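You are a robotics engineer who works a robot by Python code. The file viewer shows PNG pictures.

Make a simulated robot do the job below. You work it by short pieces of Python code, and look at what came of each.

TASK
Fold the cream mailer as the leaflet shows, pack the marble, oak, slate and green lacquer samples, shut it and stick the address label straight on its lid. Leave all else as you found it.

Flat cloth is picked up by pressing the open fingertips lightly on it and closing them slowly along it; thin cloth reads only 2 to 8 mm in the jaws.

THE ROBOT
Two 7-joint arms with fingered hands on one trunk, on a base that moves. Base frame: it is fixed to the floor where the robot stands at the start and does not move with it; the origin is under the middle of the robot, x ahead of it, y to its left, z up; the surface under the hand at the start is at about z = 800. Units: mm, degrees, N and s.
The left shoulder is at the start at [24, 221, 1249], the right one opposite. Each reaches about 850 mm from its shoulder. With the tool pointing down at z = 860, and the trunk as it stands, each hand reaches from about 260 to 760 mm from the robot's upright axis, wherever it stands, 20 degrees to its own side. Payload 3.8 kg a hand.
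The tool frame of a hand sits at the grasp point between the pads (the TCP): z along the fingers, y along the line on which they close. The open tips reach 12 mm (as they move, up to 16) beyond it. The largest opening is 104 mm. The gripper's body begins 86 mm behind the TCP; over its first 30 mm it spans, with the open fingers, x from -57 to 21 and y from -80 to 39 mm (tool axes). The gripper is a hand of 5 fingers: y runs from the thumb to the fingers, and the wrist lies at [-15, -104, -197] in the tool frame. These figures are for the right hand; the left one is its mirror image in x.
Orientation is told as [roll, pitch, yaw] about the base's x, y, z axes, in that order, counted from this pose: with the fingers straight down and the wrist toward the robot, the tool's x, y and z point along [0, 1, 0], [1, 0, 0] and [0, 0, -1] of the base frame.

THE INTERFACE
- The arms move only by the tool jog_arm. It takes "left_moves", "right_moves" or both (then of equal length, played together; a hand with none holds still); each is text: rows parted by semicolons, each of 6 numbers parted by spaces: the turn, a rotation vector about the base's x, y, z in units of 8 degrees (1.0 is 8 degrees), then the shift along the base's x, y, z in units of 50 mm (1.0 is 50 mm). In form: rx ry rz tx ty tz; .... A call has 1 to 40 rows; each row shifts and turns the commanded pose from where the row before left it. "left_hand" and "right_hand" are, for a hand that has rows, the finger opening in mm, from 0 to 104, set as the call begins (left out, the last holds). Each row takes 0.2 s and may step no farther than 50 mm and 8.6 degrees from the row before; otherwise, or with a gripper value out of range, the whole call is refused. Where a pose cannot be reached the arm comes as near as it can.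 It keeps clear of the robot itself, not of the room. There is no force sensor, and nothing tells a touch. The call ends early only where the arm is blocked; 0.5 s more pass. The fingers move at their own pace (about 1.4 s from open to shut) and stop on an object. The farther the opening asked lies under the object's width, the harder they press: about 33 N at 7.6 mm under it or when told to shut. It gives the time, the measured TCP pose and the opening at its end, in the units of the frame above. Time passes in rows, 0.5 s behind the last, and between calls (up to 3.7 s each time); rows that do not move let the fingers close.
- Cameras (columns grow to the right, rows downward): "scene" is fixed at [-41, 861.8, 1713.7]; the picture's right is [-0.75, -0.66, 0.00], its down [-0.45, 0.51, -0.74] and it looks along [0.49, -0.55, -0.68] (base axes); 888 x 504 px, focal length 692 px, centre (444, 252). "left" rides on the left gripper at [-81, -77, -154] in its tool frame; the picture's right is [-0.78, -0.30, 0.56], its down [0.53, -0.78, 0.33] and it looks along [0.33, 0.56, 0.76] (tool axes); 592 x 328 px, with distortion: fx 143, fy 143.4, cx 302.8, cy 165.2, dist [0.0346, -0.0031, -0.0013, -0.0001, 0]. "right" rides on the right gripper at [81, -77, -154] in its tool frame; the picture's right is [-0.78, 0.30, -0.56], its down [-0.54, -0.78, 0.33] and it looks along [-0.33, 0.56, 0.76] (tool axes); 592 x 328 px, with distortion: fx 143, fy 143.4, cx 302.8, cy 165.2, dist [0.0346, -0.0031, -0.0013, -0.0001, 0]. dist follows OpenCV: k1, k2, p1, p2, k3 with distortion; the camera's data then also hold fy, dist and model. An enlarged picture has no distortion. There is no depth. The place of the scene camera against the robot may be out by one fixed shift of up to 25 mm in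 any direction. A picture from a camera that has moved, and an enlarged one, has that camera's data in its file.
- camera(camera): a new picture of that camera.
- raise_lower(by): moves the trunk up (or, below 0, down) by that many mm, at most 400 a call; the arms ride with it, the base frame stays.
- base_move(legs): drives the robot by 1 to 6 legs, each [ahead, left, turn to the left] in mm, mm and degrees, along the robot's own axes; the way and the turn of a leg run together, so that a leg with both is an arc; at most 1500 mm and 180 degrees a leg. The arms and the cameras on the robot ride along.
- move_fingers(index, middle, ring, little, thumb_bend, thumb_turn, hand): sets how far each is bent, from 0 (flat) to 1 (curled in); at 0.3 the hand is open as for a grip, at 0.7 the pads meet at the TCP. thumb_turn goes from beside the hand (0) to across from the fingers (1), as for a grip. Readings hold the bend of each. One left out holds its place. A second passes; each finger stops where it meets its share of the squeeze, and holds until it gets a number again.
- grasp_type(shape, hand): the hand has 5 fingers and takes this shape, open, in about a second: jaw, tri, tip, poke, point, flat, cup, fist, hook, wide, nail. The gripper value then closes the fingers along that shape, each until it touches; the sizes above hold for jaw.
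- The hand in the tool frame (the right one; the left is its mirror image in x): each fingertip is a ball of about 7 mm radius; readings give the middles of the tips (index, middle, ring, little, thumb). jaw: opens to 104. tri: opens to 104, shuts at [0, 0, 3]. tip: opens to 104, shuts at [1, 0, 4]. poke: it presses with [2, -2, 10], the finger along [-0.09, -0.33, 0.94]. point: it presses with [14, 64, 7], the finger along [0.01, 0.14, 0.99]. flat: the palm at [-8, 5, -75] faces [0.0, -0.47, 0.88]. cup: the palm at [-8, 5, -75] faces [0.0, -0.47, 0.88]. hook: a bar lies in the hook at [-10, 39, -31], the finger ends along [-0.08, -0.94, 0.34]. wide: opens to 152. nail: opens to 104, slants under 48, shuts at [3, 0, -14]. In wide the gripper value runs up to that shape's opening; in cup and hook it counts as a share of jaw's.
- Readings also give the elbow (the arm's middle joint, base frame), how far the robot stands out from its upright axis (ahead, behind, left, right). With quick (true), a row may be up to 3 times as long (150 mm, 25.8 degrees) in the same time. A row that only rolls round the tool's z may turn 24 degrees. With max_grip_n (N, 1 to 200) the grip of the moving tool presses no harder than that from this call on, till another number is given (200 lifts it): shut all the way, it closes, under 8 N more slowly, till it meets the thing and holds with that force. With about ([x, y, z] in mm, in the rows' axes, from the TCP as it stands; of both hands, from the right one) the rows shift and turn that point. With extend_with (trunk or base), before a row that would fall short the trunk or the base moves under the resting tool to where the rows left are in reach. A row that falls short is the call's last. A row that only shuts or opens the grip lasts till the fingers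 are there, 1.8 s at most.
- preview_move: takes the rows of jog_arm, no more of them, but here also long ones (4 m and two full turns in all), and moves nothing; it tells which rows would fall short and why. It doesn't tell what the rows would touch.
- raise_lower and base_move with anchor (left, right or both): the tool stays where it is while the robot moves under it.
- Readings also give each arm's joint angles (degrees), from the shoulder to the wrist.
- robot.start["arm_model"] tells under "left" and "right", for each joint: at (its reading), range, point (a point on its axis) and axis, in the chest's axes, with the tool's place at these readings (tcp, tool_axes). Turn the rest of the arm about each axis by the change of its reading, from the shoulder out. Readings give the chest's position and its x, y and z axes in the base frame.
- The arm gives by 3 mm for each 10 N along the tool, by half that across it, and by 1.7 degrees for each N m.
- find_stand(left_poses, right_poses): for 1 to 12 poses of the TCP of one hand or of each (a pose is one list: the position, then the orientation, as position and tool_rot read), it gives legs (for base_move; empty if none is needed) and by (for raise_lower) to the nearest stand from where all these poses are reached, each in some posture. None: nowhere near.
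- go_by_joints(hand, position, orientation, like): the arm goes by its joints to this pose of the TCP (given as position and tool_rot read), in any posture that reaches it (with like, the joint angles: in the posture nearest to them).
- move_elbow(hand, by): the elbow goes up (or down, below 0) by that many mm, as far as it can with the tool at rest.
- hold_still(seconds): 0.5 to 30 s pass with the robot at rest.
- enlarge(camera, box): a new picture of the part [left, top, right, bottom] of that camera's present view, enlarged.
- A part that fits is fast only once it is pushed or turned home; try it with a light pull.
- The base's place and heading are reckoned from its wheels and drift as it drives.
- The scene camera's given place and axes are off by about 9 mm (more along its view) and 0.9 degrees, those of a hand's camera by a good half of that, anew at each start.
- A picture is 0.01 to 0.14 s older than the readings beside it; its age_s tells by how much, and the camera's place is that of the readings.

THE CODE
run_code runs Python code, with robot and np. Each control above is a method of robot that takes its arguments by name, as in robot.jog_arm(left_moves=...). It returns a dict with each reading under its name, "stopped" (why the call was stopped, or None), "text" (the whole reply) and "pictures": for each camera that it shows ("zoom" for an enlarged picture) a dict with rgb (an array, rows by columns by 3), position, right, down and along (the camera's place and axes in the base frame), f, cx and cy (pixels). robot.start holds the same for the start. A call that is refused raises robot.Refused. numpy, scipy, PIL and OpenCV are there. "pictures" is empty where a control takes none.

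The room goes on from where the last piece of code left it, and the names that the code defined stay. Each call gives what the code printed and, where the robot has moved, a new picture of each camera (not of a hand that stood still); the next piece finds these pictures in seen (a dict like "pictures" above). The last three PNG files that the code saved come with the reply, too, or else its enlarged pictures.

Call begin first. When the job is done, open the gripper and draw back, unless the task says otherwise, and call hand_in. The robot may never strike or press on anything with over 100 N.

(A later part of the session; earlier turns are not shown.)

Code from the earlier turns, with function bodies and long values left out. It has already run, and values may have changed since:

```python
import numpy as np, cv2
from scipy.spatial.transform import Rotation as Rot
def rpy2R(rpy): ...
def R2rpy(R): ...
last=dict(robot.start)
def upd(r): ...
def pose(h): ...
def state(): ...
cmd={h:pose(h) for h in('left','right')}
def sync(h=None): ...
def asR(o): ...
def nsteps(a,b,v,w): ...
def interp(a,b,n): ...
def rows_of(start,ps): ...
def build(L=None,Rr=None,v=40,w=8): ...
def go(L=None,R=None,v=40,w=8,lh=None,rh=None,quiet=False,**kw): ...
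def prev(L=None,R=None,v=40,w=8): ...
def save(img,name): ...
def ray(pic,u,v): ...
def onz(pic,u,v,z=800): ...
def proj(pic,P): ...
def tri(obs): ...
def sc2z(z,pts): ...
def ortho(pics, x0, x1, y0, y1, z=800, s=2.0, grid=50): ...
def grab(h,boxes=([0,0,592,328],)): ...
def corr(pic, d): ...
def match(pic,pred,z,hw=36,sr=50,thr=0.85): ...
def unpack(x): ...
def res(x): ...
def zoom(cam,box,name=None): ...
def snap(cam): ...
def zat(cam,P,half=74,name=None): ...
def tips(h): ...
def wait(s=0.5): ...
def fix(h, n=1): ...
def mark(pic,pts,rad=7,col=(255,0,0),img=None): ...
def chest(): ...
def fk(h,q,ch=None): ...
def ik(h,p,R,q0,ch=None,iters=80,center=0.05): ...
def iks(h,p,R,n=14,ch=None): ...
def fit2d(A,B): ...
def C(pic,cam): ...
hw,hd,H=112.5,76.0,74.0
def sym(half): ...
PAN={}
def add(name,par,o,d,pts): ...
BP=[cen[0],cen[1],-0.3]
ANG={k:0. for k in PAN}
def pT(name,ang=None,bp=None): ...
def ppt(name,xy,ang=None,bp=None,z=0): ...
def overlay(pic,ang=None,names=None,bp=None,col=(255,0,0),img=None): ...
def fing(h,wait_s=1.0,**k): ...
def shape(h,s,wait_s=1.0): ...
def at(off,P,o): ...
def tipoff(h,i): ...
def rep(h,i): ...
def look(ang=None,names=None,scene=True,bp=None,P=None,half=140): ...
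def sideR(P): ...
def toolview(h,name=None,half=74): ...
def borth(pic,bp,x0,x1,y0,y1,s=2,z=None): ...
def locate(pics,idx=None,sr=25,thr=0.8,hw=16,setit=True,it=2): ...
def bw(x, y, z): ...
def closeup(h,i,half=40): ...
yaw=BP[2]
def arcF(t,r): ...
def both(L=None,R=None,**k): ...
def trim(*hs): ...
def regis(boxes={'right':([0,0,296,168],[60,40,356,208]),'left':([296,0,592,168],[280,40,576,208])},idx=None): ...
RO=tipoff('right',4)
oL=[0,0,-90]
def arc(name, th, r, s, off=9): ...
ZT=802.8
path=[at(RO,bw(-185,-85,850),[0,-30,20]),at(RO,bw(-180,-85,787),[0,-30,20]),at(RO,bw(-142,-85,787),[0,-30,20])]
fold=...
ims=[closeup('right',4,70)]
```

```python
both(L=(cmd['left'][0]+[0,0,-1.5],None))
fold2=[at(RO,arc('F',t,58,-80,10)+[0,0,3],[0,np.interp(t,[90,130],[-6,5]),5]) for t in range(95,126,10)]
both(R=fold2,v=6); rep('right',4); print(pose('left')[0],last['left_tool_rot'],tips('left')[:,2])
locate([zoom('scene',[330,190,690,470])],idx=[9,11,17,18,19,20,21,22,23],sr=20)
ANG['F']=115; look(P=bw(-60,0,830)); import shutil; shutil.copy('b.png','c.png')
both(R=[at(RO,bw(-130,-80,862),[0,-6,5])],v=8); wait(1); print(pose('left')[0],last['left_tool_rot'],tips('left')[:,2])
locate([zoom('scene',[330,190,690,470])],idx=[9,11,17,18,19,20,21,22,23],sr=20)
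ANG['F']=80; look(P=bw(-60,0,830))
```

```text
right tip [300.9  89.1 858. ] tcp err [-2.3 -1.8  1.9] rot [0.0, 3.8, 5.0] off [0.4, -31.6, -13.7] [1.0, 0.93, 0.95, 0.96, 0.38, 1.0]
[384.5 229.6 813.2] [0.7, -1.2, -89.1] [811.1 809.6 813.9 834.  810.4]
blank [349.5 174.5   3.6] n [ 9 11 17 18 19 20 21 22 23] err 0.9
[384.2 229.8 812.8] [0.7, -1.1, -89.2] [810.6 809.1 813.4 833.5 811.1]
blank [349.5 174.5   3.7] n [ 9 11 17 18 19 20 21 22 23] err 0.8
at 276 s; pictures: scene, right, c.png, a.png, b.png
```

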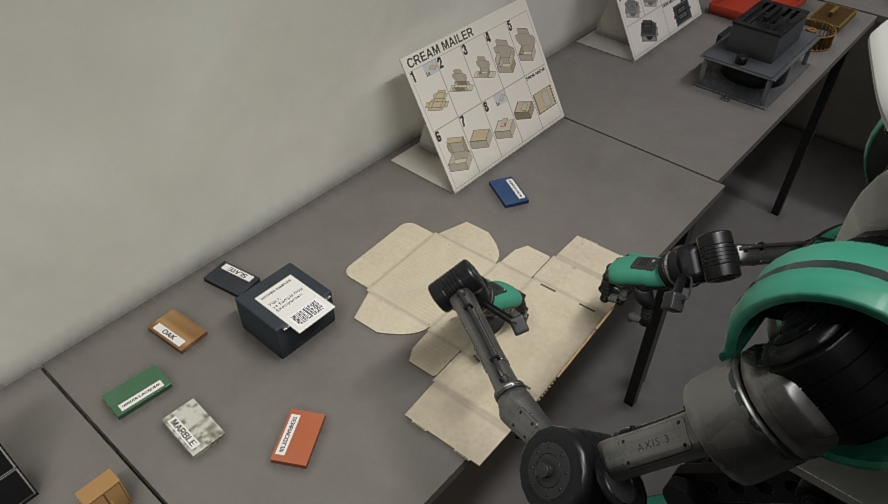

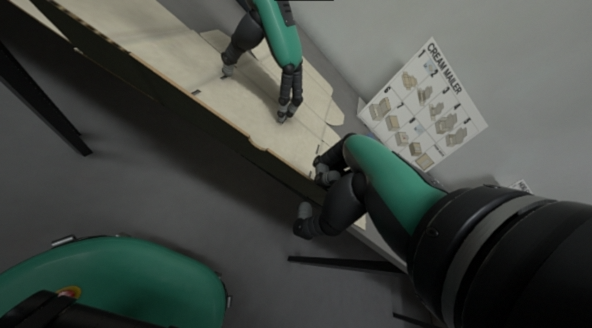

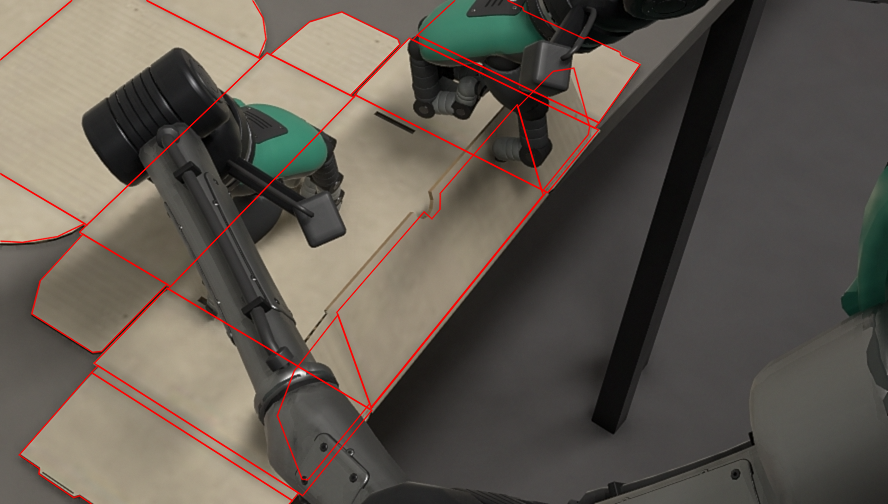

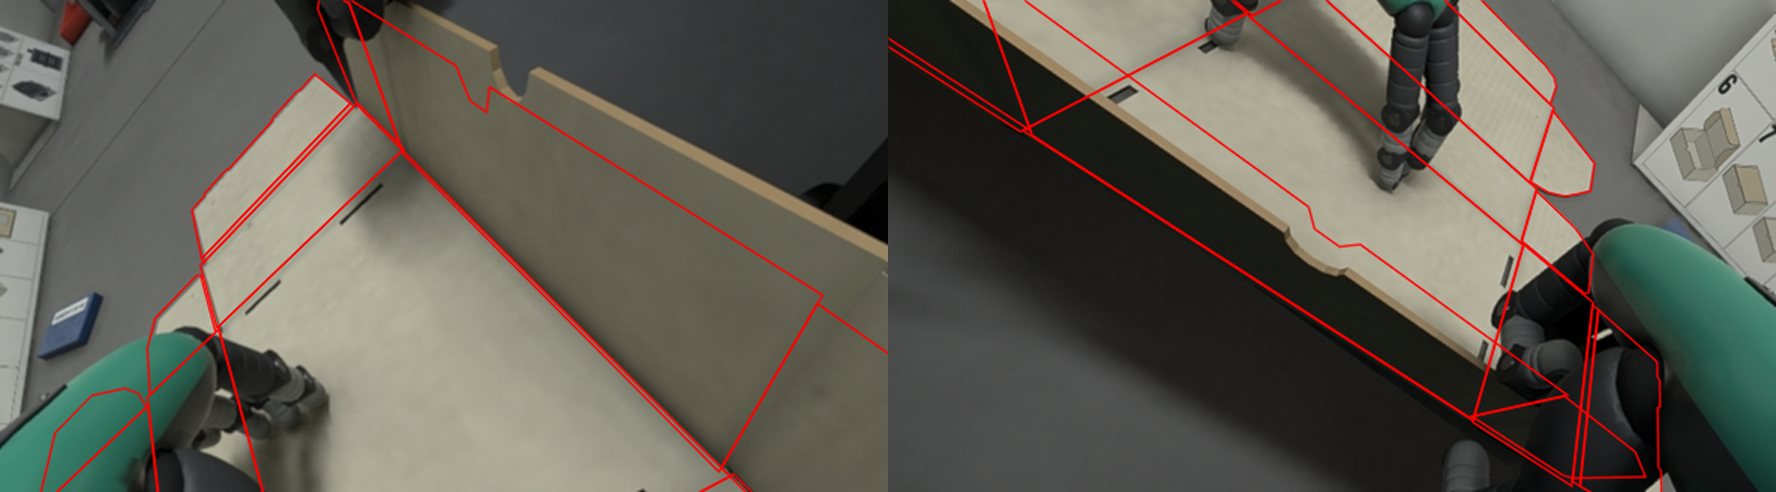

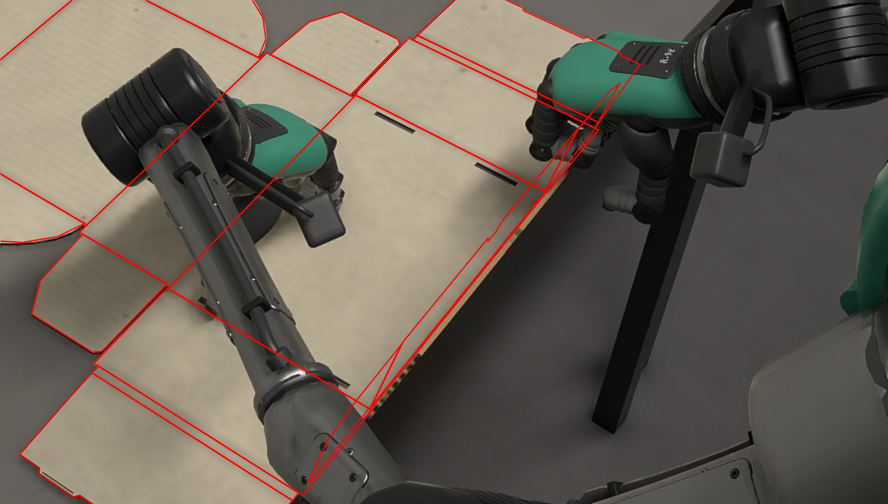

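```python
both(R=[at(RO,bw(-130,-80,905),[0,-6,5])],v=15); wait(2)
def fitang(name,obs,lo=-20,hi=200):
    # obs: (pic,u,v,blank xy on that panel)
    best=None
    for t in np.arange(lo,hi,0.5):
        a=dict(ANG);a[name]=t
        e=sum(np.sum((proj(p,ppt(name,xy,a))[0]-[u,v])**2) for p,u,v,xy in obs)
        if best is None or e<best[1]: best=(t,np.sqrt(e/len(obs)))
    print(name,best);return best[0]
def fan(pic,name,ts,img=None):
    cols=[(255,0,0),(0,255,0),(0,120,255),(255,255,0),(255,0,255)]
    im=pic['rgb'].copy() if img is None else img
    for t,c in zip(ts,cols):
        a=dict(ANG);a[name]=t;im=overlay(pic,a,[name],col=c,img=im)
    return im
zl=zat('left',bw(-90,0,860),half=100);zr=zat('right',bw(-90,0,860),half=100)
save(np.hstack([cv2.resize(fan(z,'F',[60,70,80]),None,fx=1.5,fy=1.5) for z in (zl,zr)]),'a.png')
```

```text
at 282 s; pictures: scene, right, a.png
```

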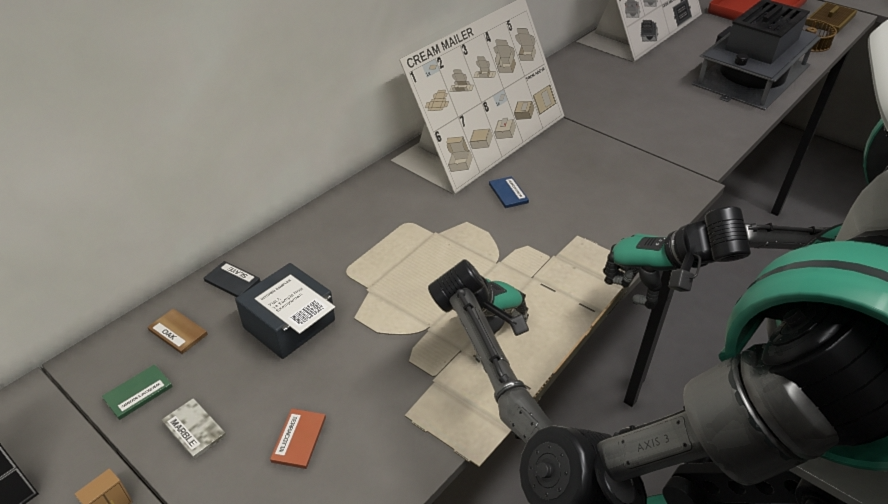

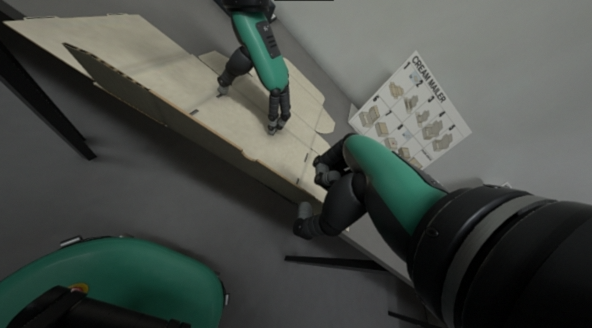

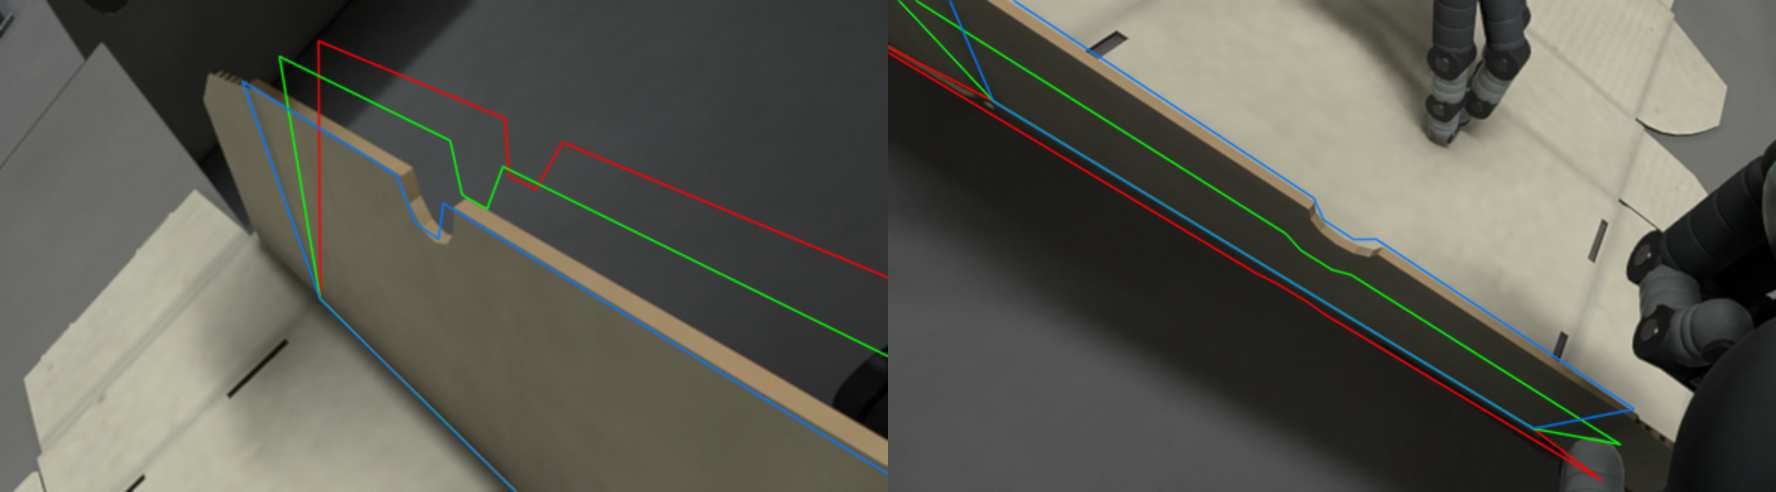

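```python
ANG['F']=80; ANG['tilt']=0.
def pT(name,ang=None,bp=None):
    ang=ang or ANG; bp=BP if bp is None else bp
    if name=='base':
        M=np.eye(4);M[:3,:3]=Rot.from_euler('z',bp[2],degrees=True).as_matrix();M[:3,3]=[bp[0],bp[1],ZT]
        if ang.get('tilt',0):
            Rm=Rot.from_euler('y',ang['tilt'],degrees=True).as_matrix();o3=np.array([hd,0,-1.]);N=np.eye(4);N[:3,:3]=Rm;N[:3,3]=o3-Rm@o3;M=M@N
        return M
    par,o,d,_=PAN[name]
    ax=np.cross([d[0],d[1],0],[0,0,1.]);Rm=Rot.from_rotvec(ax*np.radians(ang[name])).as_matrix();o3=np.array([o[0],o[1],-1.0])
    M=np.eye(4);M[:3,:3]=Rm;M[:3,3]=o3-Rm@o3
    return pT(par,ang,bp)@M
def A(**k):
    a=dict(ANG);a.update(k);return a
def seg(a,b,r0,r1=None,n=4,tag=''):
    a=np.array(a,float);b=np.array(b,float);r1=r0 if r1 is None else r1
    return [(tag,a+(b-a)*t,r0+(r1-r0)*t) for t in np.linspace(0,1,n)]
KB=[0,0.3,0.5,0.62,0.7,1.0]
KP=np.array([[65,-49],[45.5,-35],[39,-33],[35,-32],[32,-32],[32,-31]]);KD=np.array([[83,-33],[53.5,-10.5],[38,-8],[28,-8],[20,-9],[4,-32]]);KT=np.array([[95,-23],[58,3],[32,4],[17,4],[7,4],[-5,-52]])
def hspheres(h,bends,thumb='open'):
    S=[]
    for nm,x0,x1,dy,dz,sc,b in (('idx',8,6,0,0,1,bends[0]),('mid',-10,-11,1,-1,1.04,bends[1]),('rng',-27,-27,-3,-2,1.0,bends[2]),('lit',-42,-43,-10,-3,0.82,bends[3])):
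        m=np.array([31,-79.]);J=[m]+[np.array([np.interp(b,KB,K[:,0]),np.interp(b,KB,K[:,1])]) for K in (KP,KD,KT)]
        J=[np.r_[x0+(x1-x0)*i/3,m+[dy,dz]+(j-m)*sc] for i,j in enumerate(J)]
        S+=seg(J[0],J[1],10,8,5,nm)+seg(J[1],J[2],8,7.5,3,nm)+seg(J[2],J[3],7.5,7,3,nm)[:-1]+[(nm+'T',J[3],7)]
    TH={'open':[(2,-41,-50),(1,-53,-19),(0,-59,2)],'shut':[(2,-30,-48),(1,-19,-15),(0,-8,3)],'nail':[(2,-42,-53),(1,-50,-21),(1,-30,-15)],
        'wide':[(2,-50,-53),(2,-68,-27),(2,-78,-7)],'flat':[(32,5,-75),(39,35,-58),(42,56,-47)],'point':[(20,-12,-52),(20,14,-22),(19,32,-27)],'poke':[(15,-35,-50),(15,-12,-22),(14,1,-38)],'side':[(45,-12,-80),(72,3,-66),(90,14,-57)]}[thumb] if isinstance(thumb,str) else thumb
    S+=seg((5,-27,-98),TH[0],15,12,4,'thenar')+seg(TH[0],TH[1],10,9,4,'thb')+seg(TH[1],TH[2],9,8,3,'thb')[:-1]+[('thbT',np.array(TH[2],float),8)]
    for x in (5,-17,-40): S+=seg((x,24,-84),(x*0.7-4,-35,-115),15,20,5,'palm')
    S+=seg((-15,-48,-128),(-15,-104,-197),38,45,4,'wrist')+seg((15,-85,-170),(81,-77,-154),14,14,3,'cam')+[('cam',np.array([83,-80,-158.]),26)]
    P=np.array([s[1] for s in S]);
    if h=='left': P[:,0]*=-1
    return [s[0] for s in S],P,np.array([s[2] for s in S])
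def wsph(h,ps,bends,thumb,q=None):
    n,P,r=hspheres(h,bends,thumb);P=ps[0]+P@asR(ps[1]).T
    if q is not None:
        pts=fk(h,q)[2];S=seg(pts[3],pts[5],50,32,10,'fore')+seg(pts[1],pts[3],60,50,6,'upper')
        n=n+[s[0] for s in S];P=np.vstack([P,[s[1] for s in S]]);r=np.r_[r,[s[2] for s in S]]
    return n,P,r
from matplotlib.path import Path as MPath
def pdist(name,P,ang,bp=None):
    M=pT(name,ang,bp);Q=(P-M[:3,3])@M[:3,:3];poly=np.array(PAN[name][3],float);z=Q[:,2]+1
    ins=MPath(poly).contains_points(Q[:,:2]);a=poly;b=np.roll(poly,-1,0);d=b-a
    t=np.clip(np.einsum('ijk,jk->ij',Q[:,None,:2]-a,d)/(d*d).sum(1),0,1);e=np.linalg.norm(Q[:,None,:2]-(a+t[...,None]*d),axis=2).min(1)
    return np.sqrt(np.where(ins,0,e)**2+z**2)-1
def bdist(P,lo,hi): return np.linalg.norm(np.maximum(np.maximum(np.array(lo)-P,P-np.array(hi)),0),axis=1)
OBST={'table':([286,-2000,700],[930,2000,800.5]),'disp':([597,385,800],[745,500,876]),'leaflet':([708,-460,800],[900,-30,1090]),'wall':([918,-2000,700],[1000,2000,2000]),'blue':([570,-165,800],[682,-62,812]),'terra':([445,520,800],[542,632,812])}
def clear(W,ang=None,other=None,lim=12,bp=None):
    n,P,r=W;out=[]
    for k in PAN:
        d=pdist(k,P,ang or ANG,bp)-r
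        tip=np.array([x.endswith('T') for x in n])
        i=d.argmin()
        if d[i]<lim: out.append('%s:%s %.0f'%(k,n[i],d[i]))
    for k,(lo,hi) in OBST.items():
        d=bdist(P,lo,hi)-r;i=d.argmin()
        if d[i]<lim: out.append('%s:%s %.0f'%(k,n[i],d[i]))
    if other is not None:
        d=np.linalg.norm(P[:,None]-other[1][None],axis=2)-r[:,None]-other[2][None];i,j=np.unravel_index(d.argmin(),d.shape)
        if d[i,j]<lim+25: out.append('ARM %s-%s %.0f'%(n[i],other[0][j],d[i,j]))
    return ', '.join(out)
def curq(h): return np.array(last[h+'_joint angles'],float)
def track(h,ps,q=None):
    q=curq(h) if q is None else q;out=[]
    for p,o in ps:
        q,e,m,_=ik(h,np.array(p,float),o,q,iters=30,center=0.03);out.append((q,e,m))
    return out
def Ry(a): return Rot.from_euler('y',a,degrees=True).as_matrix()
def Rx(a): return Rot.from_euler('x',a,degrees=True).as_matrix()
def Rz(a): return Rot.from_euler('z',a,degrees=True).as_matrix()
yaw=BP[2]
RL=Rz(yaw)@Ry(22)@rpy2R([0,8,-90])
HL=at([-6,58,3],bw(76+24,62,810),RL)
qL=track('left',[HL])[0];print('left',qL)
WL=wsph('left',HL,[.3]*4,'open',qL[0])
lev=[]
for t in (0,20,40,60,75,88):
    a=A(tilt=t,B=t);P=ppt('F',[-76-54,-45],a,z=-1)[0];ps=(P,Rz(yaw)@rpy2R([0,np.interp(t,[0,88],[-15,62]),0]));lev.append((t,a,ps))
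for (t,a,ps),(q,e,m) in zip(lev,track('right',[x[2] for x in lev])):
    print(t,ps[0],q,round(e),round(m));print('   R',clear(wsph('right',ps,[.7]*4,'shut',q),a,WL));print('   L',clear(WL,a))
```

```text
Traceback (most recent call last):
  File "code40", line 41, in <module>
    from matplotlib.path import Path as MPath
ModuleNotFoundError: No module named 'matplotlib'
at 282 s; pictures: none, as the robot has not moved
```

```python
def inside(poly,Q):
    a=poly;b=np.roll(poly,-1,0);x=Q[:,0:1];y=Q[:,1:2]
    c=((a[:,1]>y)!=(b[:,1]>y))&(x<(b[:,0]-a[:,0])*(y-a[:,1])/(b[:,1]-a[:,1]+1e-12)+a[:,0])
    return c.sum(1)%2==1
def pdist(name,P,ang,bp=None):
    M=pT(name,ang,bp);Q=(P-M[:3,3])@M[:3,:3];poly=np.array(PAN[name][3],float);z=Q[:,2]+1
    ins=inside(poly,Q[:,:2]);a=poly;b=np.roll(poly,-1,0);d=b-a
    t=np.clip(np.einsum('ijk,jk->ij',Q[:,None,:2]-a,d)/((d*d).sum(1)+1e-9),0,1);e=np.linalg.norm(Q[:,None,:2]-(a+t[...,None]*d),axis=2).min(1)
    return np.sqrt(np.where(ins,0,e)**2+z**2)-1
def bdist(P,lo,hi): return np.linalg.norm(np.maximum(np.maximum(np.array(lo)-P,P-np.array(hi)),0),axis=1)
OBST={'table':([286,-2000,700],[930,2000,800.5]),'disp':([597,385,800],[745,500,876]),'leaflet':([708,-460,800],[900,-30,1090]),'wall':([918,-2000,700],[1000,2000,2000]),'blue':([570,-165,800],[682,-62,812]),'terra':([445,520,800],[542,632,812])}
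def clear(W,ang=None,other=None,lim=12,bp=None,skip=()):
    n,P,r=W;out=[]
    keep=np.array([x not in skip for x in n]);n=[x for x,k in zip(n,keep) if k];P=P[keep];r=r[keep]
    for k in PAN:
        d=pdist(k,P,ang or ANG,bp)-r
        i=d.argmin()
        if d[i]<lim: out.append('%s:%s %.0f'%(k,n[i],d[i]))
    for k,(lo,hi) in OBST.items():
        d=bdist(P,lo,hi)-r;i=d.argmin()
        if d[i]<lim: out.append('%s:%s %.0f'%(k,n[i],d[i]))
    if other is not None:
        d=np.linalg.norm(P[:,None]-other[1][None],axis=2)-r[:,None]-other[2][None];i,j=np.unravel_index(d.argmin(),d.shape)
        if d[i,j]<lim+25: out.append('ARM %s-%s %.0f'%(n[i],other[0][j],d[i,j]))
    return ', '.join(out)
def curq(h): return np.array(last[h+'_joint angles'],float)
def track(h,ps,q=None):
    q=curq(h) if q is None else q;out=[]
    for p,o in ps:
        q,e,m,_=ik(h,np.array(p,float),o,q,iters=30,center=0.03);out.append((q,e,m))
    return out
def Ry(a): return Rot.from_euler('y',a,degrees=True).as_matrix()
def Rx(a): return Rot.from_euler('x',a,degrees=True).as_matrix()
def Rz(a): return Rot.from_euler('z',a,degrees=True).as_matrix()
yaw=BP[2]
RL=Rz(yaw)@Ry(22)@rpy2R([0,0,-90])
HL=at([-6,58,3],bw(76+24,62,810),RL)
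qL=track('left',[HL])[0];print('left',qL)
WL=wsph('left',HL,[.3]*4,'open',qL[0])
lev=[]
for t in (0,20,40,60,75,88):
    a=A(tilt=t,B=t);P=ppt('F',[-76-54,-45],a,z=-1)[0];ps=(P,Rz(yaw)@rpy2R([0,np.interp(t,[0,88],[-15,62]),0]));lev.append((t,a,ps))
for (t,a,ps),(q,e,m) in zip(lev,track('right',[x[2] for x in lev])):
    print(t,ps[0],q,round(e),round(m));print('   R',clear(wsph('right',ps,[.7]*4,'shut',q),a,WL));print('   L',clear(WL,a))
```

```text
left (array([ 65.3,   5.5, -41.1,   9.1,  78.9, -87.9, -86.3]), np.float64(25.55058401431659), np.float64(7.145064584301224))
0 [267.2 124.1 855. ] [  0.8  29.1 -52.8 126.7 -27.7 -71.9  58.9] 0 17
   R F:litT -8
   L B:midT -8, lid:litT -2, EBL:thbT -2, table:rngT -7
20 [295.1 125.9 907. ] [ 14.9  19.3 -43.7 124.9  -0.8 -94.3  43.7] 0 19
   R F:litT -7
   L B:midT -8, lid:litT -2, EBL:thbT -2, table:rngT -7
40 [339.  128.7 946.3] [  36.2   13.9  -41.   106.9   23.2 -108.5   42.7] 0 6
   R F:litT -7
   L B:midT -8, lid:litT -2, EBL:thbT -2, table:rngT -7
60 [393.7 132.2 968.1] [  59.4   10.3  -49.1   74.5   47.4 -108.5   41. ] 0 7
   R F:litT -6
   L B:midT -8, lid:litT -2, EBL:thbT -2, table:rngT -7
75 [437.8 135.  971.4] [  79.5   -8.4  -56.2   20.5   57.2 -101.9   21.8] 0 13
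   R F:lit -7
   L B:midT -8, lid:litT -2, EFL:cam -3, EBL:thbT -2, table:rngT -7
88 [475.7 137.4 964.9] [  78.9   -6.2  -57.7   20.5   57.3 -109.2   20.8] 87 6
   R F:lit -7
   L B:midT -8, lid:litT -2, EFL:cam 8, EBL:thbT -2, table:rngT -7
at 282 s; pictures: none, as the robot has not moved
```

```python
def chs(dx=0,dy=0,dz=0):
    c,Ax=chest();return (c+[dx,dy,dz],Ax)
def track(h,ps,q=None,ch=None):
    q=curq(h) if q is None else q;out=[]
    for p,o in ps:
        q,e,m,_=ik(h,np.array(p,float),o,q,ch=ch,iters=40,center=0.03);out.append((q,e,m))
    return out
def wsph(h,ps,bends,thumb,q=None,ch=None):
    n,P,r=hspheres(h,bends,thumb);P=ps[0]+P@asR(ps[1]).T
    if q is not None:
        pts=fk(h,q,ch)[2];S=seg(pts[3],pts[5],50,32,10,'fore')+seg(pts[1],pts[3],60,50,6,'upper')
        n=n+[s[0] for s in S];P=np.vstack([P,[s[1] for s in S]]);r=np.r_[r,[s[2] for s in S]]
    return n,P,r
for dx,dz in ((120,0),(120,-80)):
    ch=chs(dx,0,dz);print('---',dx,dz)
    for roll,pit,yw in ((22,0,-90),(0,0,-120),(10,10,-110),(0,20,-100)):
        RL=Rz(yaw)@Ry(roll)@rpy2R([0,pit,yw]);HL=at([5,59,4],bw(76+24,70,810),RL)
        qL=track('left',[HL],ch=ch)[0];WL=wsph('left',HL,[.3]*4,'open',qL[0],ch)
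        print((roll,pit,yw),qL[0],round(qL[1]),round(qL[2]),'|',[clear(WL,A(tilt=t,B=t),skip=('idxT','midT','rngT','litT','thbT','idx','mid','rng','lit','thb')) for t in (60,75,88)])
    for (t,a,ps),(q,e,m) in zip(lev,track('right',[x[2] for x in lev],ch=ch)): print(t,q,round(e),round(m))
```

```text
--- 120 0
(22, 0, -90) [ 35.7  33.8 -42.8  74.6  88.1 -84.9 -59.6] 0 30 | ['', 'EFL:cam 8', 'EFL:wrist 5']
(0, 0, -120) [ 40.6  33.6 -48.7  75.7  86.  -84.8 -91.5] 0 30 | ['', '', 'IL:cam 5, EFL:wrist -4']
(10, 10, -110) [ 43.6  33.1 -52.5  76.9  82.4 -86.6 -74.4] 0 28 | ['', 'EFL:cam 6', 'F:wrist 5, EFL:wrist -9']
(0, 20, -100) [ 38.7  38.7 -53.1  97.5  64.1 -81.3 -52.6] 0 34 | ['', 'F:wrist -17, EFL:wrist -19', 'base:palm 2, F:wrist -25, SL:palm 10, EFL:wrist -33']
0 [-15.2  35.2 -62.3 136.7 -48.1 -74.8  67.1] 0 7
20 [ -9.7  18.  -47.7 142.2 -22.  -95.2  39.9] 0 2
40 [   6.2   -1.7  -34.   130.5   -9.2 -115.    24.8] 29 0
60 [  48.    20.4  -51.3  106.4   52.  -115.    58.7] 4 0
75 [  74.8   21.3  -77.5   81.7   83.9 -101.    55.7] 0 14
88 [  81.9    8.1  -89.1   50.9   98.  -102.2   40.2] 0 13
--- 120 -80
(22, 0, -90) [ 39.9  39.5 -42.5  85.6  93.6 -88.7 -49.9] 0 26 | ['', 'EFL:cam 8', 'IL:fore 12, EFL:wrist 5']
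(0, 0, -120) [ 46.   38.9 -48.9  85.7  91.7 -89.1 -82.7] 0 26 | ['', '', 'IL:cam 5, EFL:wrist -4']
(10, 10, -110) [ 50.1  38.1 -53.2  86.3  89.  -91.2 -66.3] 0 24 | ['', 'EFL:cam 6', 'F:wrist 5, EFL:wrist -9']
(0, 20, -100) [ 47.4  42.7 -53.8 104.8  72.  -87.4 -46.3] 0 28 | ['', 'F:wrist -17, EFL:wrist -19', 'base:palm 2, F:wrist -25, SL:palm 10, EFL:wrist -33']
0 [-15.3  31.3 -62.5 144.  -47.2 -84.5  54.3] 51 0
20 [ -12.3   -1.4  -46.4  144.   -33.9 -106.3   19. ] 44 0
40 [   4.8  -23.   -29.7  132.9  -41.  -115.    -5.4] 89 0
60 [  32.7  -23.    -8.2  108.9  -49.8 -115.   -18.2] 267 0
75 [  49.1  -23.    10.5   88.7  -59.2 -115.   -22.8] 332 0
88 [  62.6  -23.    31.9   67.2  -64.2 -115.   -17.6] 316 0
at 282 s; pictures: none, as the robot has not moved
```

```python
ch=chs(90,0,0)
lev=[]
for t in (0,20,40,60,75):
    a=A(tilt=t,B=t);P=ppt('F',[-76-58,-45],a,z=-1)[0];ps=(P,Rz(yaw)@rpy2R([0,np.interp(t,[0,75],[-12,38]),0]));lev.append((t,a,ps))
for (t,a,ps),(q,e,m) in zip(lev,track('right',[x[2] for x in lev],ch=ch)): print(t,q,round(e),round(m),clear(wsph('right',ps,[.7,.7,.7,.5],'shut',q,ch),a))
both(L=(cmd['left'][0]+[0,0,20],None),v=10)
both(L=([330,400,960],[0,0,-70]),R=([260,20,950],[0,0,15]))
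shape('right','jaw',0)
r=upd(robot.base_move(legs=[[90,0,0]])); sync(); state()
locate([zoom('scene',[330,190,690,470])],idx=[0,1,2,3,5,6,7,8,9,11,17,18,19,20,21,22,23],sr=20)
regis(idx=[0,1,2,3,5,7,9,11,17,18,19,20,21,22,23])
```

```text
0 [-10.7  32.7 -58.2 136.3 -37.9 -76.6  61.4] 0 8 F:rngT -4
20 [ -3.7  17.9 -46.  139.2 -17.4 -95.6  40.3] 0 5 F:rngT -4
40 [  14.3    7.3  -37.2  128.5    0.4 -114.6   34.5] 0 0 F:rngT -4
60 [  46.6   19.7  -49.2  107.6   42.1 -112.5   54.5] 0 2 F:rngT -4
75 [ 70.4  22.  -70.2  86.4  69.3 -99.6  55.4] 0 15 F:rngT -4
left [421.3, 399.9, 956.7] [0.1, 0.2, -69.8] w 95.3 jaw J [16.8, 54.4, -13.0, 111.1, 83.7, -77.9, -43.5] el [100.3, 617.6, 1084.0]
right [347.7, 17.1, 948.3] [0.1, -0.1, 15.0] w 101.0 jaw J [5.7, 51.5, -26.8, 143.9, 25.4, -80.4, 40.2] el [65.0, -279.8, 1058.2]
t 290.2 base [3.1, 164.0, -0.3] chest [-13.7, 163.5, 1250.4] stopped None
blank [349.3 174.    3.7] n [ 0  1  2  3  7  8 11 18 19 21 22 23] err 1.5
blank [348.2 174.3   3.8] n [ 0  1  5  9 17 20 22 23  0  1  2  9 11 17 18 19 20 21 22 23  0  1  2  3  7 11 23  0  1  2  3  7  9 11 19 22 23] err 2.3
G [-0.4  1.9  0. ] 0.045686501424850874
at 291 s; pictures: scene, right, left, 444_zoom.png, 445_zoom.png, 446_zoom.png
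```

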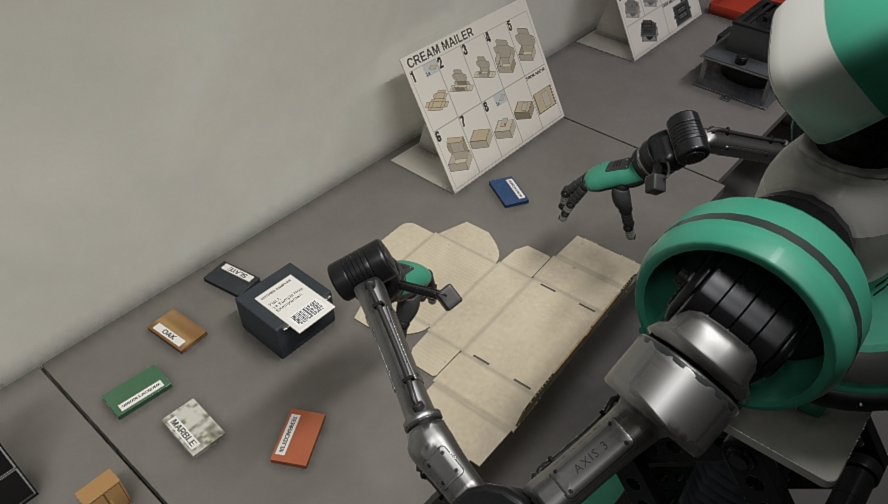

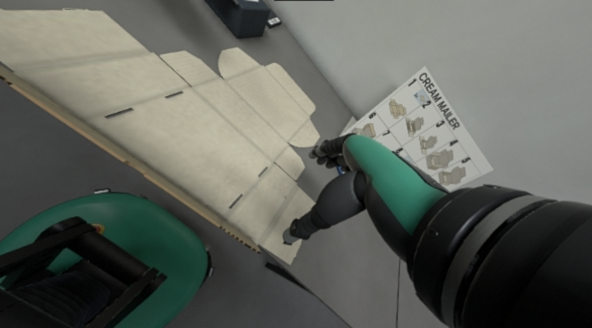

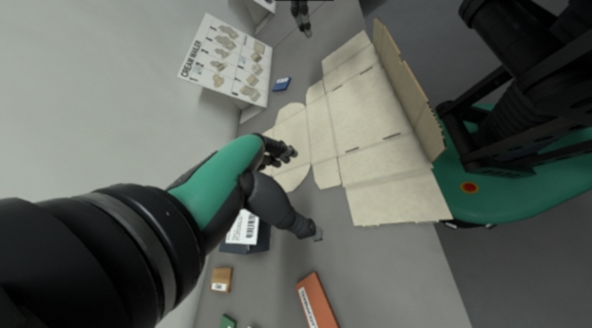

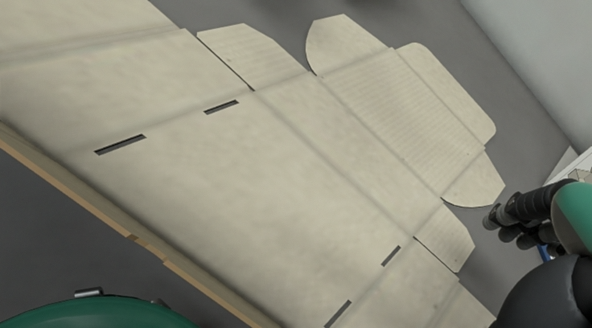

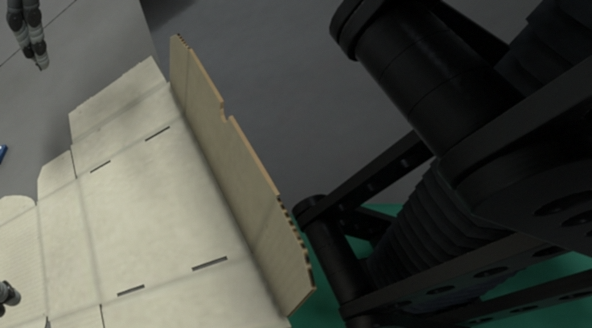

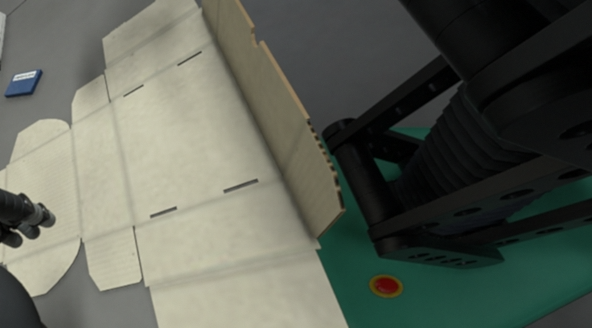

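```python
yaw=BP[2]
FING=('idxT','midT','rngT','litT','thbT','idx','mid','rng','lit','thb')
RL=Rz(yaw)@Ry(8)@rpy2R([0,2,-108]);HL=at([5,59,4],bw(76+22,50,810),RL)
qL=track('left',[HL])[0];WL=wsph('left',HL,[.3]*4,'open',qL[0]);print(qL,clear(WL,lim=3))
def levp(t,yb=-25):
    a=A(tilt=t,B=t);P=ppt('F',[-76-58,yb],a,z=-1)[0];return a,(P,Rz(yaw)@rpy2R([0,np.interp(t,[0,78],[-12,38]),0]))
for t in (0,40,60,70,78):
    a,ps=levp(t);print(t,'L',clear(WL,a,skip=FING),'| R',clear(wsph('right',ps,[.7,.7,.7,.5],'shut'),a,WL,skip=FING))
p0=levp(0)[1]
prev(R=[(p0[0]+[0,0,60],p0[1])]+[levp(t)[1] for t in range(0,79,13)])
both(L=[(HL[0]+[0,0,100],HL[1]),(HL[0]+[0,0,12],HL[1])],R=[([290,100,950],p0[1]),(p0[0]+[-10,0,55],p0[1])],lh=104,rh=50); trim('left','right')
for dz in (4,0,-3):
    both(L=(HL[0]+[0,0,dz],HL[1]),v=6); print(dz,pose('left')[0]-cmd['left'][0],last['left_tool_rot'],tips('left')[:,2])
both(R=p0,v=15); rep('right',4)
look(P=bw(-30,0,830))
```

```text
(array([ 43.6,  28.4, -48.5,  67.7,  85.4, -84.5, -79.9]), np.float64(3.991078865375424e-13), np.float64(30.50713502806073)) B:midT -2, EBL:thbT 1, table:midT 0
0 L  | R 
40 L  | R 
60 L  | R 
70 L EFL:cam -3 | R 
78 L EFL:cam -0 | R 
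right hand would fall short: row 1, 2 (row 1: joint 4 at its end (1 is at the shoulder); short by 153.0 mm and 16.0 degrees; another posture of the arm reaches the last pose; with extend_with the robot looks for a place from which the rows are in reach)
right fingertips at the last pose, as now bent (base frame): [[494.0, 165.0, 934.0], [495.0, 148.0, 932.0], [500.0, 132.0, 935.0], [509.0, 117.0, 951.0], [403.0, 153.0, 1007.0]]
4 [-19.4  71.1  96.9] [-2.9, 0.4, -82.4] [911.7 909.  912.3 931.5 914.3]
0 [-19.   70.8  97.2] [-3.0, 0.3, -82.4] [908.1 905.4 908.7 927.8 910.5]
-3 [-20.6  71.3  97.8] [-2.9, 0.4, -82.4] [905.6 902.9 906.2 925.4 908.2]
right tip [329.8  11.5 888.7] tcp err [  96.7 -123.3   32.8] rot [0.1, 0.0, 15.0] off [-0.6, -32.2, 3.0] [0.51, 0.51, 0.51, 0.5, 0.51, 1.0]
at 300 s; pictures: scene, right, left, a.png, b.png
```

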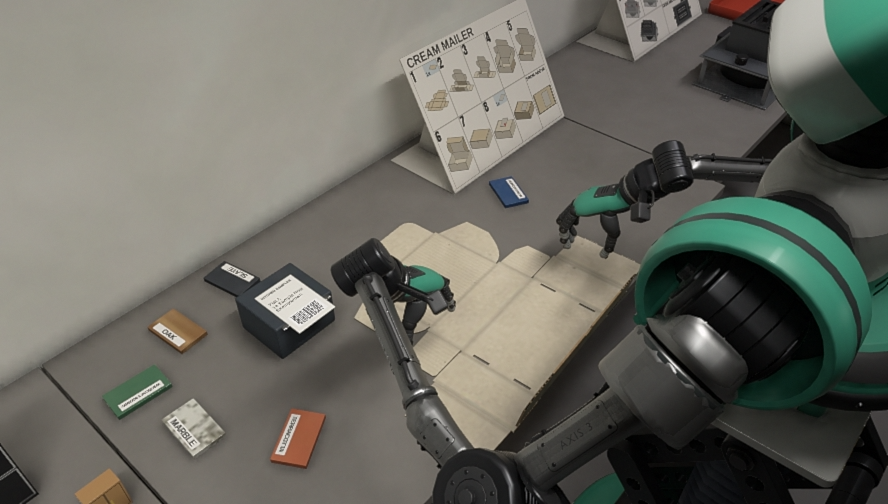

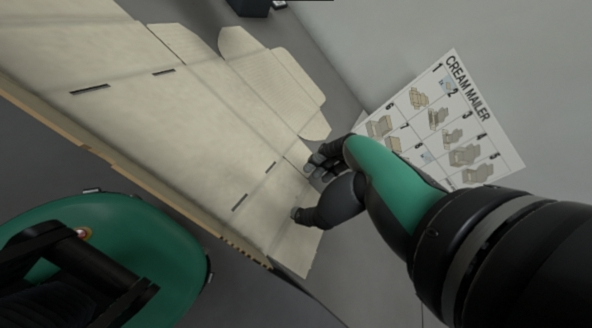

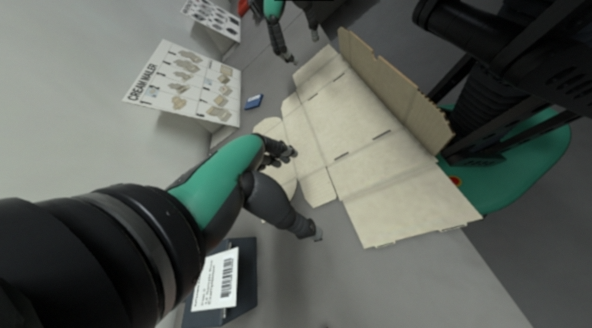

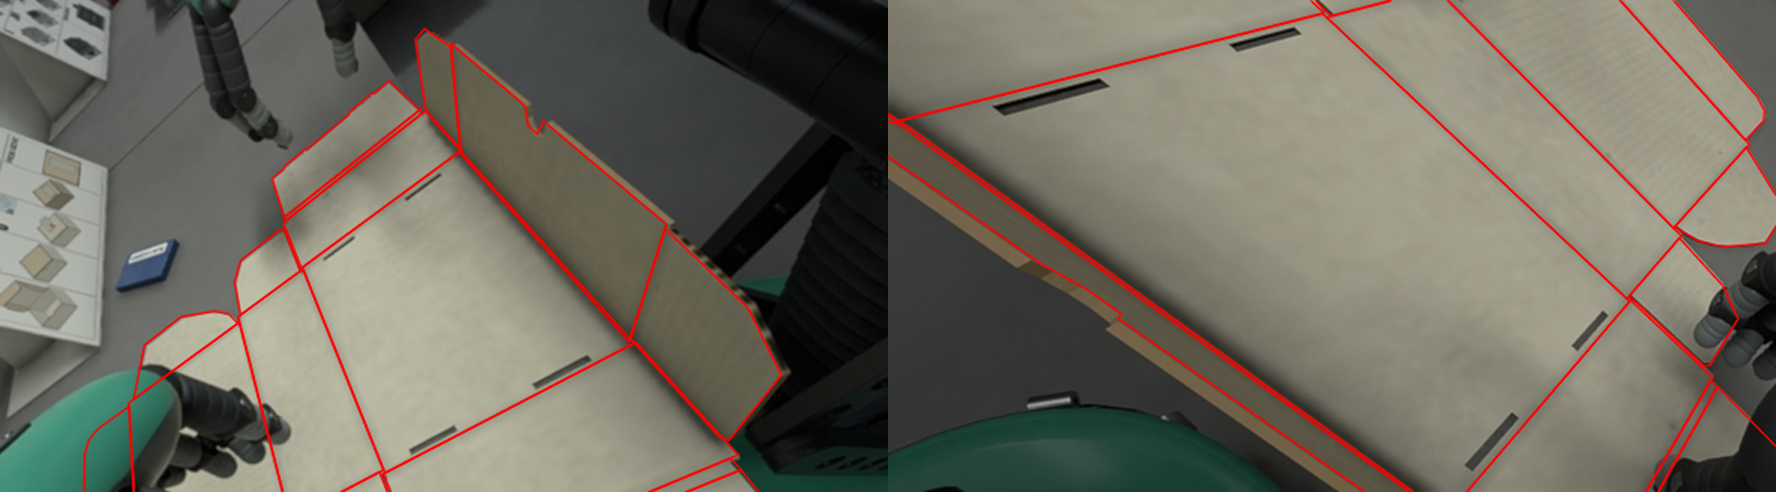

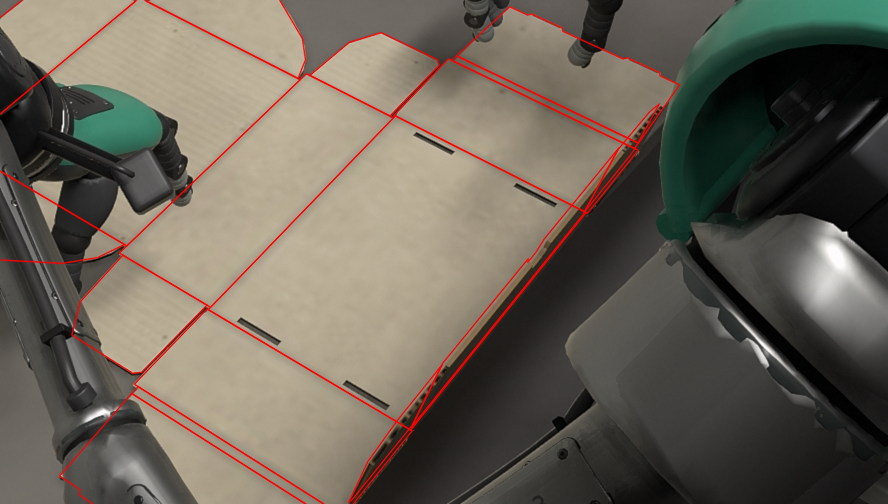

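```python
sync()
_go=go
class Short(Exception): pass
def go(L=None,R=None,v=40,w=8,lh=None,rh=None,quiet=False,tol=12,**kw):
    if L is not None and isinstance(L,tuple): L=[L]
    if R is not None and isinstance(R,tuple): R=[R]
    P=build(L,R,v,w)
    n=len(next(iter(P.values())))
    for s in range(0,n,40):
        a=dict(kw)
        for h in P: a[h+'_moves']=';'.join(rows_of(cmd[h],P[h][s:s+40]))
        pv=robot.preview_move(**{k:x for k,x in a.items() if k.endswith('_moves')})['text']
        if not pv.startswith('every row') and 'extend_with' not in kw: raise Short('preview: '+pv[:500])
        if s==0:
            if lh is not None: a['left_hand']=lh
            if rh is not None: a['right_hand']=rh
        r=upd(robot.jog_arm(**a))
        for h in P: cmd[h]=P[h][min(n,s+40)-1]
        bad=r['stopped'] is not None
        for h in P:
            p,Rm=pose(h); e=p-cmd[h][0]; ea=np.degrees(Rot.from_matrix(Rm@cmd[h][1].T).as_rotvec())
            if np.linalg.norm(e)>tol: bad=True
            if not quiet or bad: print(h,'at',p,np.array(last[h+'_tool_rot']),'err',e,ea,'w',last[h+'_grip_width'])
        if bad:
            for h in P: sync(h)
            raise Short('stopped=%s | %s'%(r['stopped'],r['text'][:300]))
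    return r
for dz in (60,100):
    ch=chs(0,0,dz);print(dz,track('left',[HL],ch=ch))
    ps=[(p0[0]+[-10,0,55],p0[1])]+[levp(t)[1] for t in range(0,79,13)]
    for q,e,m in track('right',ps,ch=ch): print('  ',q,round(e),round(m))
```

```text
60 [(array([ 41.2,  23.1, -47.2,  56.9,  81.7, -81.3, -88.1]), np.float64(4.767028252813474e-13), np.float64(33.7348585054153))]
   [-14.5  27.6 -59.4 134.3 -43.6 -75.8  59.6] 0 10
   [-13.7  27.5 -58.1 124.4 -44.  -68.4  65.7] 0 20
   [-10.6  22.  -52.3 129.7 -29.3 -78.3  51.2] 0 14
   [ -4.7  13.3 -45.7 129.6 -18.  -90.5  39.8] 0 14
   [   5.6    6.6  -40.4  123.9   -7.7 -102.3   34.5] 0 13
   [  20.5    6.5  -39.3  113.4    7.6 -110.    38.2] 0 5
   [  40.    12.7  -47.8   98.8   31.9 -108.2   48.2] 0 7
   [ 59.3  14.6 -63.2  79.6  55.5 -99.3  50.6] 0 16
100 [(array([ 41.7,  17.8, -46.4,  45. ,  79.8, -78.7, -95.6]), np.float64(3.39061869432586e-13), np.float64(36.29186912392565))]
   [-15.4  27.8 -58.5 127.6 -45.1 -70.1  64.3] 0 16
   [-13.3  26.7 -58.2 116.9 -46.1 -63.5  70.7] 0 27
   [ -9.9  23.5 -53.5 123.3 -30.  -72.8  56.3] 0 21
   [ -4.   17.3 -47.8 124.4 -16.8 -84.2  45.3] 0 20
   [  5.7  11.5 -43.1 119.8  -5.1 -95.5  39.7] 0 19
   [  19.7   10.4  -42.6  110.     9.5 -102.9   41.3] 0 12
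   [  37.2   13.2  -49.4   95.6   29.7 -102.6   47.2] 0 12
   [ 54.2  12.7 -61.3  76.1  49.7 -96.5  47.5] 0 18
at 300 s; pictures: none, as the robot has not moved
```

```python
r=upd(robot.raise_lower(by=85)); sync(); state()
RL=Rz(yaw)@Ry(12)@rpy2R([0,0,-112]);HL=at([9,59,4],bw(76+25,45,810),RL)
WL=wsph('left',HL,[.3]*4,'open');print([clear(WL,A(tilt=t,B=t),skip=FING) for t in (60,70,78)])
both(L=[(HL[0]+[0,0,100],HL[1]),(HL[0]+[0,0,12],HL[1])],R=[([310,100,930],p0[1]),(p0[0]+[-10,0,55],p0[1])],lh=104,rh=50); trim('left','right')
for dz in (4,0,-3):
    both(L=(HL[0]+[0,0,dz],HL[1]),v=6); print(dz,pose('left')[0]-cmd['left'][0],last['left_tool_rot'],tips('left')[:,2])
both(R=p0,v=15); rep('right',4)
look(P=bw(-30,0,830))
```

```text
left [433.8, 359.2, 993.5] [-2.9, 0.4, -82.4] w 95.3 jaw J [26.1, 43.2, -25.7, 96.3, 81.6, -83.4, -56.5] el [138.5, 573.3, 1147.3]
right [363.4, 18.9, 974.3] [0.1, -0.1, 14.5] w 49.2 jaw J [-1.5, 43.2, -27.4, 133.7, 17.7, -73.3, 33.4] el [31.8, -246.9, 1111.5]
t 304.0 base [3.2, 164.0, -0.3] chest [-23.0, 163.3, 1333.9] stopped None
['', '', 'EFL:cam 0']
Traceback (most recent call last):
  File "code46", line 7, in <module>
    both(L=(HL[0]+[0,0,dz],HL[1]),v=6); print(dz,pose('left')[0]-cmd['left'][0],last['left_tool_rot'],tips('left')[:,2])
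    ~~~~^^^^^^^^^^^^^^^^^^^^^^^^^^^^^^
  File "code32", line 2, in both
    def both(L=None,R=None,**k): return go(L=L,R=R,quiet=True,**k)
                                        ~~^^^^^^^^^^^^^^^^^^^^^^^^
  File "code45", line 14, in go
    if not pv.startswith('every row') and 'extend_with' not in kw: raise Short('preview: '+pv[:500])
                                                                   ^^^^^^^^^^^^^^^^^^^^^^^^^^^^^^^^^
Short: preview: left hand would fall short: row 2 (row 2: the arm is stretched; short by 4.0 mm and 0.0 degrees; the last pose is in reach with the trunk moved by -100.0 mm; with extend_with the robot looks for a place from which the rows are in reach)
left fingertips at the last pose, as now bent (base frame): [[430.0, 231.0, 815.0], [446.0, 226.0, 810.0], [461.0, 221.0, 811.0], [481.0, 218.0, 826.0], [472.0, 342.0, 806.0]]
at 307 s; pictures: scene, right, left
```

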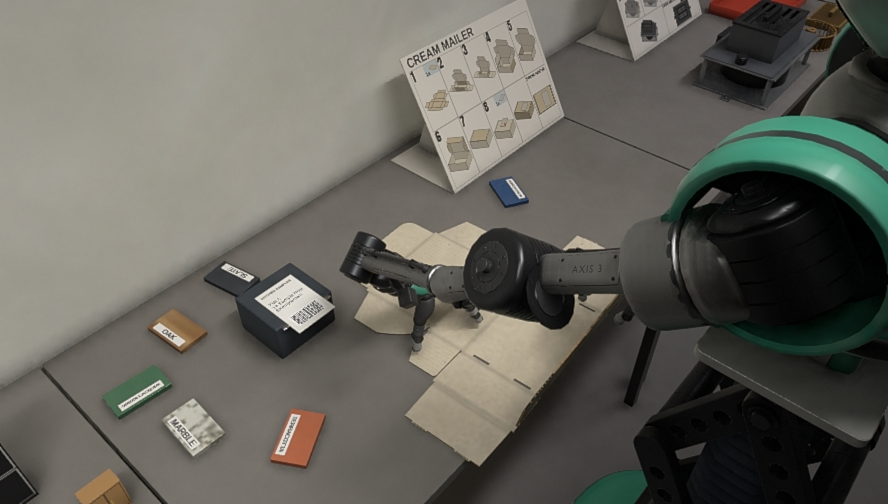

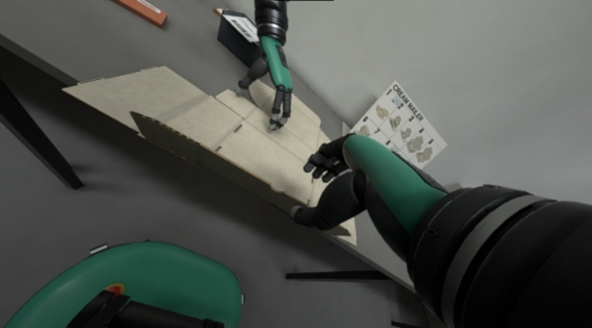

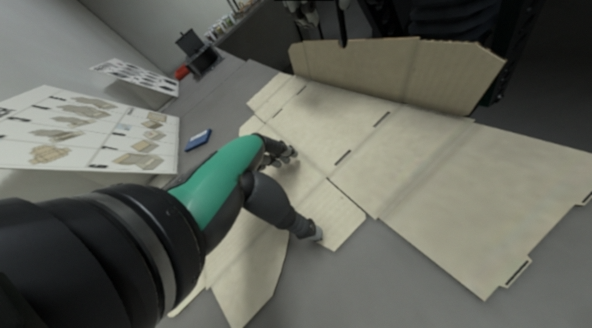

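```python
both(L=(cmd['left'][0]+[0,0,15],None))
r=upd(robot.raise_lower(by=-30,anchor='both')); sync(); state()
RL=Rz(yaw)@Ry(8)@rpy2R([0,4,-110]);HL=at([9,59,4],bw(76+24,45,810),RL)
both(L=(HL[0]+[0,0,12],HL[1]),R=(p0[0]+[-10,0,55],p0[1])); trim('left','right')
for dz in (4,0,-3):
    both(L=(HL[0]+[0,0,dz],HL[1]),v=6); print(dz,pose('left')[0]-cmd['left'][0],last['left_tool_rot'],tips('left')[:,2])
both(R=p0,v=15); rep('right',4)
prev(R=[levp(t)[1] for t in range(0,79,13)])
look(P=bw(-30,0,830))
```

```text
left [455.4, 283.4, 834.6] [-11.3, -4.0, -107.7] w 95.3 jaw J [44.7, 16.0, -41.8, 44.2, 79.2, -90.5, -93.8] el [230.2, 445.3, 1116.9]
right [253.4, 143.3, 913.8] [0.0, -12.0, 3.7] w 49.3 jaw J [-20.9, 23.5, -53.7, 133.6, -43.7, -71.8, 54.4] el [-68.9, -151.2, 1044.1]
t 311.4 base [3.2, 164.0, -0.3] chest [-21.8, 163.0, 1307.8] stopped None
4 [ 0.6 -1.3  0.4] [-7.3, 1.2, -106.9] [817.2 813.2 815.2 833.  820.9]
0 [1.1 1.1 1.5] [-7.3, 1.2, -106.9] [814.3 810.3 812.3 830.1 818. ]
-3 [2.5 1.6 3.4] [-7.3, 0.8, -106.9] [813.6 811.6 811.6 829.4 816.5]
right tip [233.9 141.3 847.6] tcp err [ 0.7  0.4 -1.7] rot [0.0, -12.0, 4.1] off [-0.6, -32.2, 3.0] [0.51, 0.51, 0.51, 0.5, 0.51, 1.0]
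every row is in reach
right fingertips at the last pose, as now bent (base frame): [[471.0, 164.0, 950.0], [472.0, 147.0, 950.0], [475.0, 131.0, 953.0], [486.0, 115.0, 960.0], [420.0, 154.0, 990.0]]
at 319 s; pictures: scene, right, left, a.png, b.png
```

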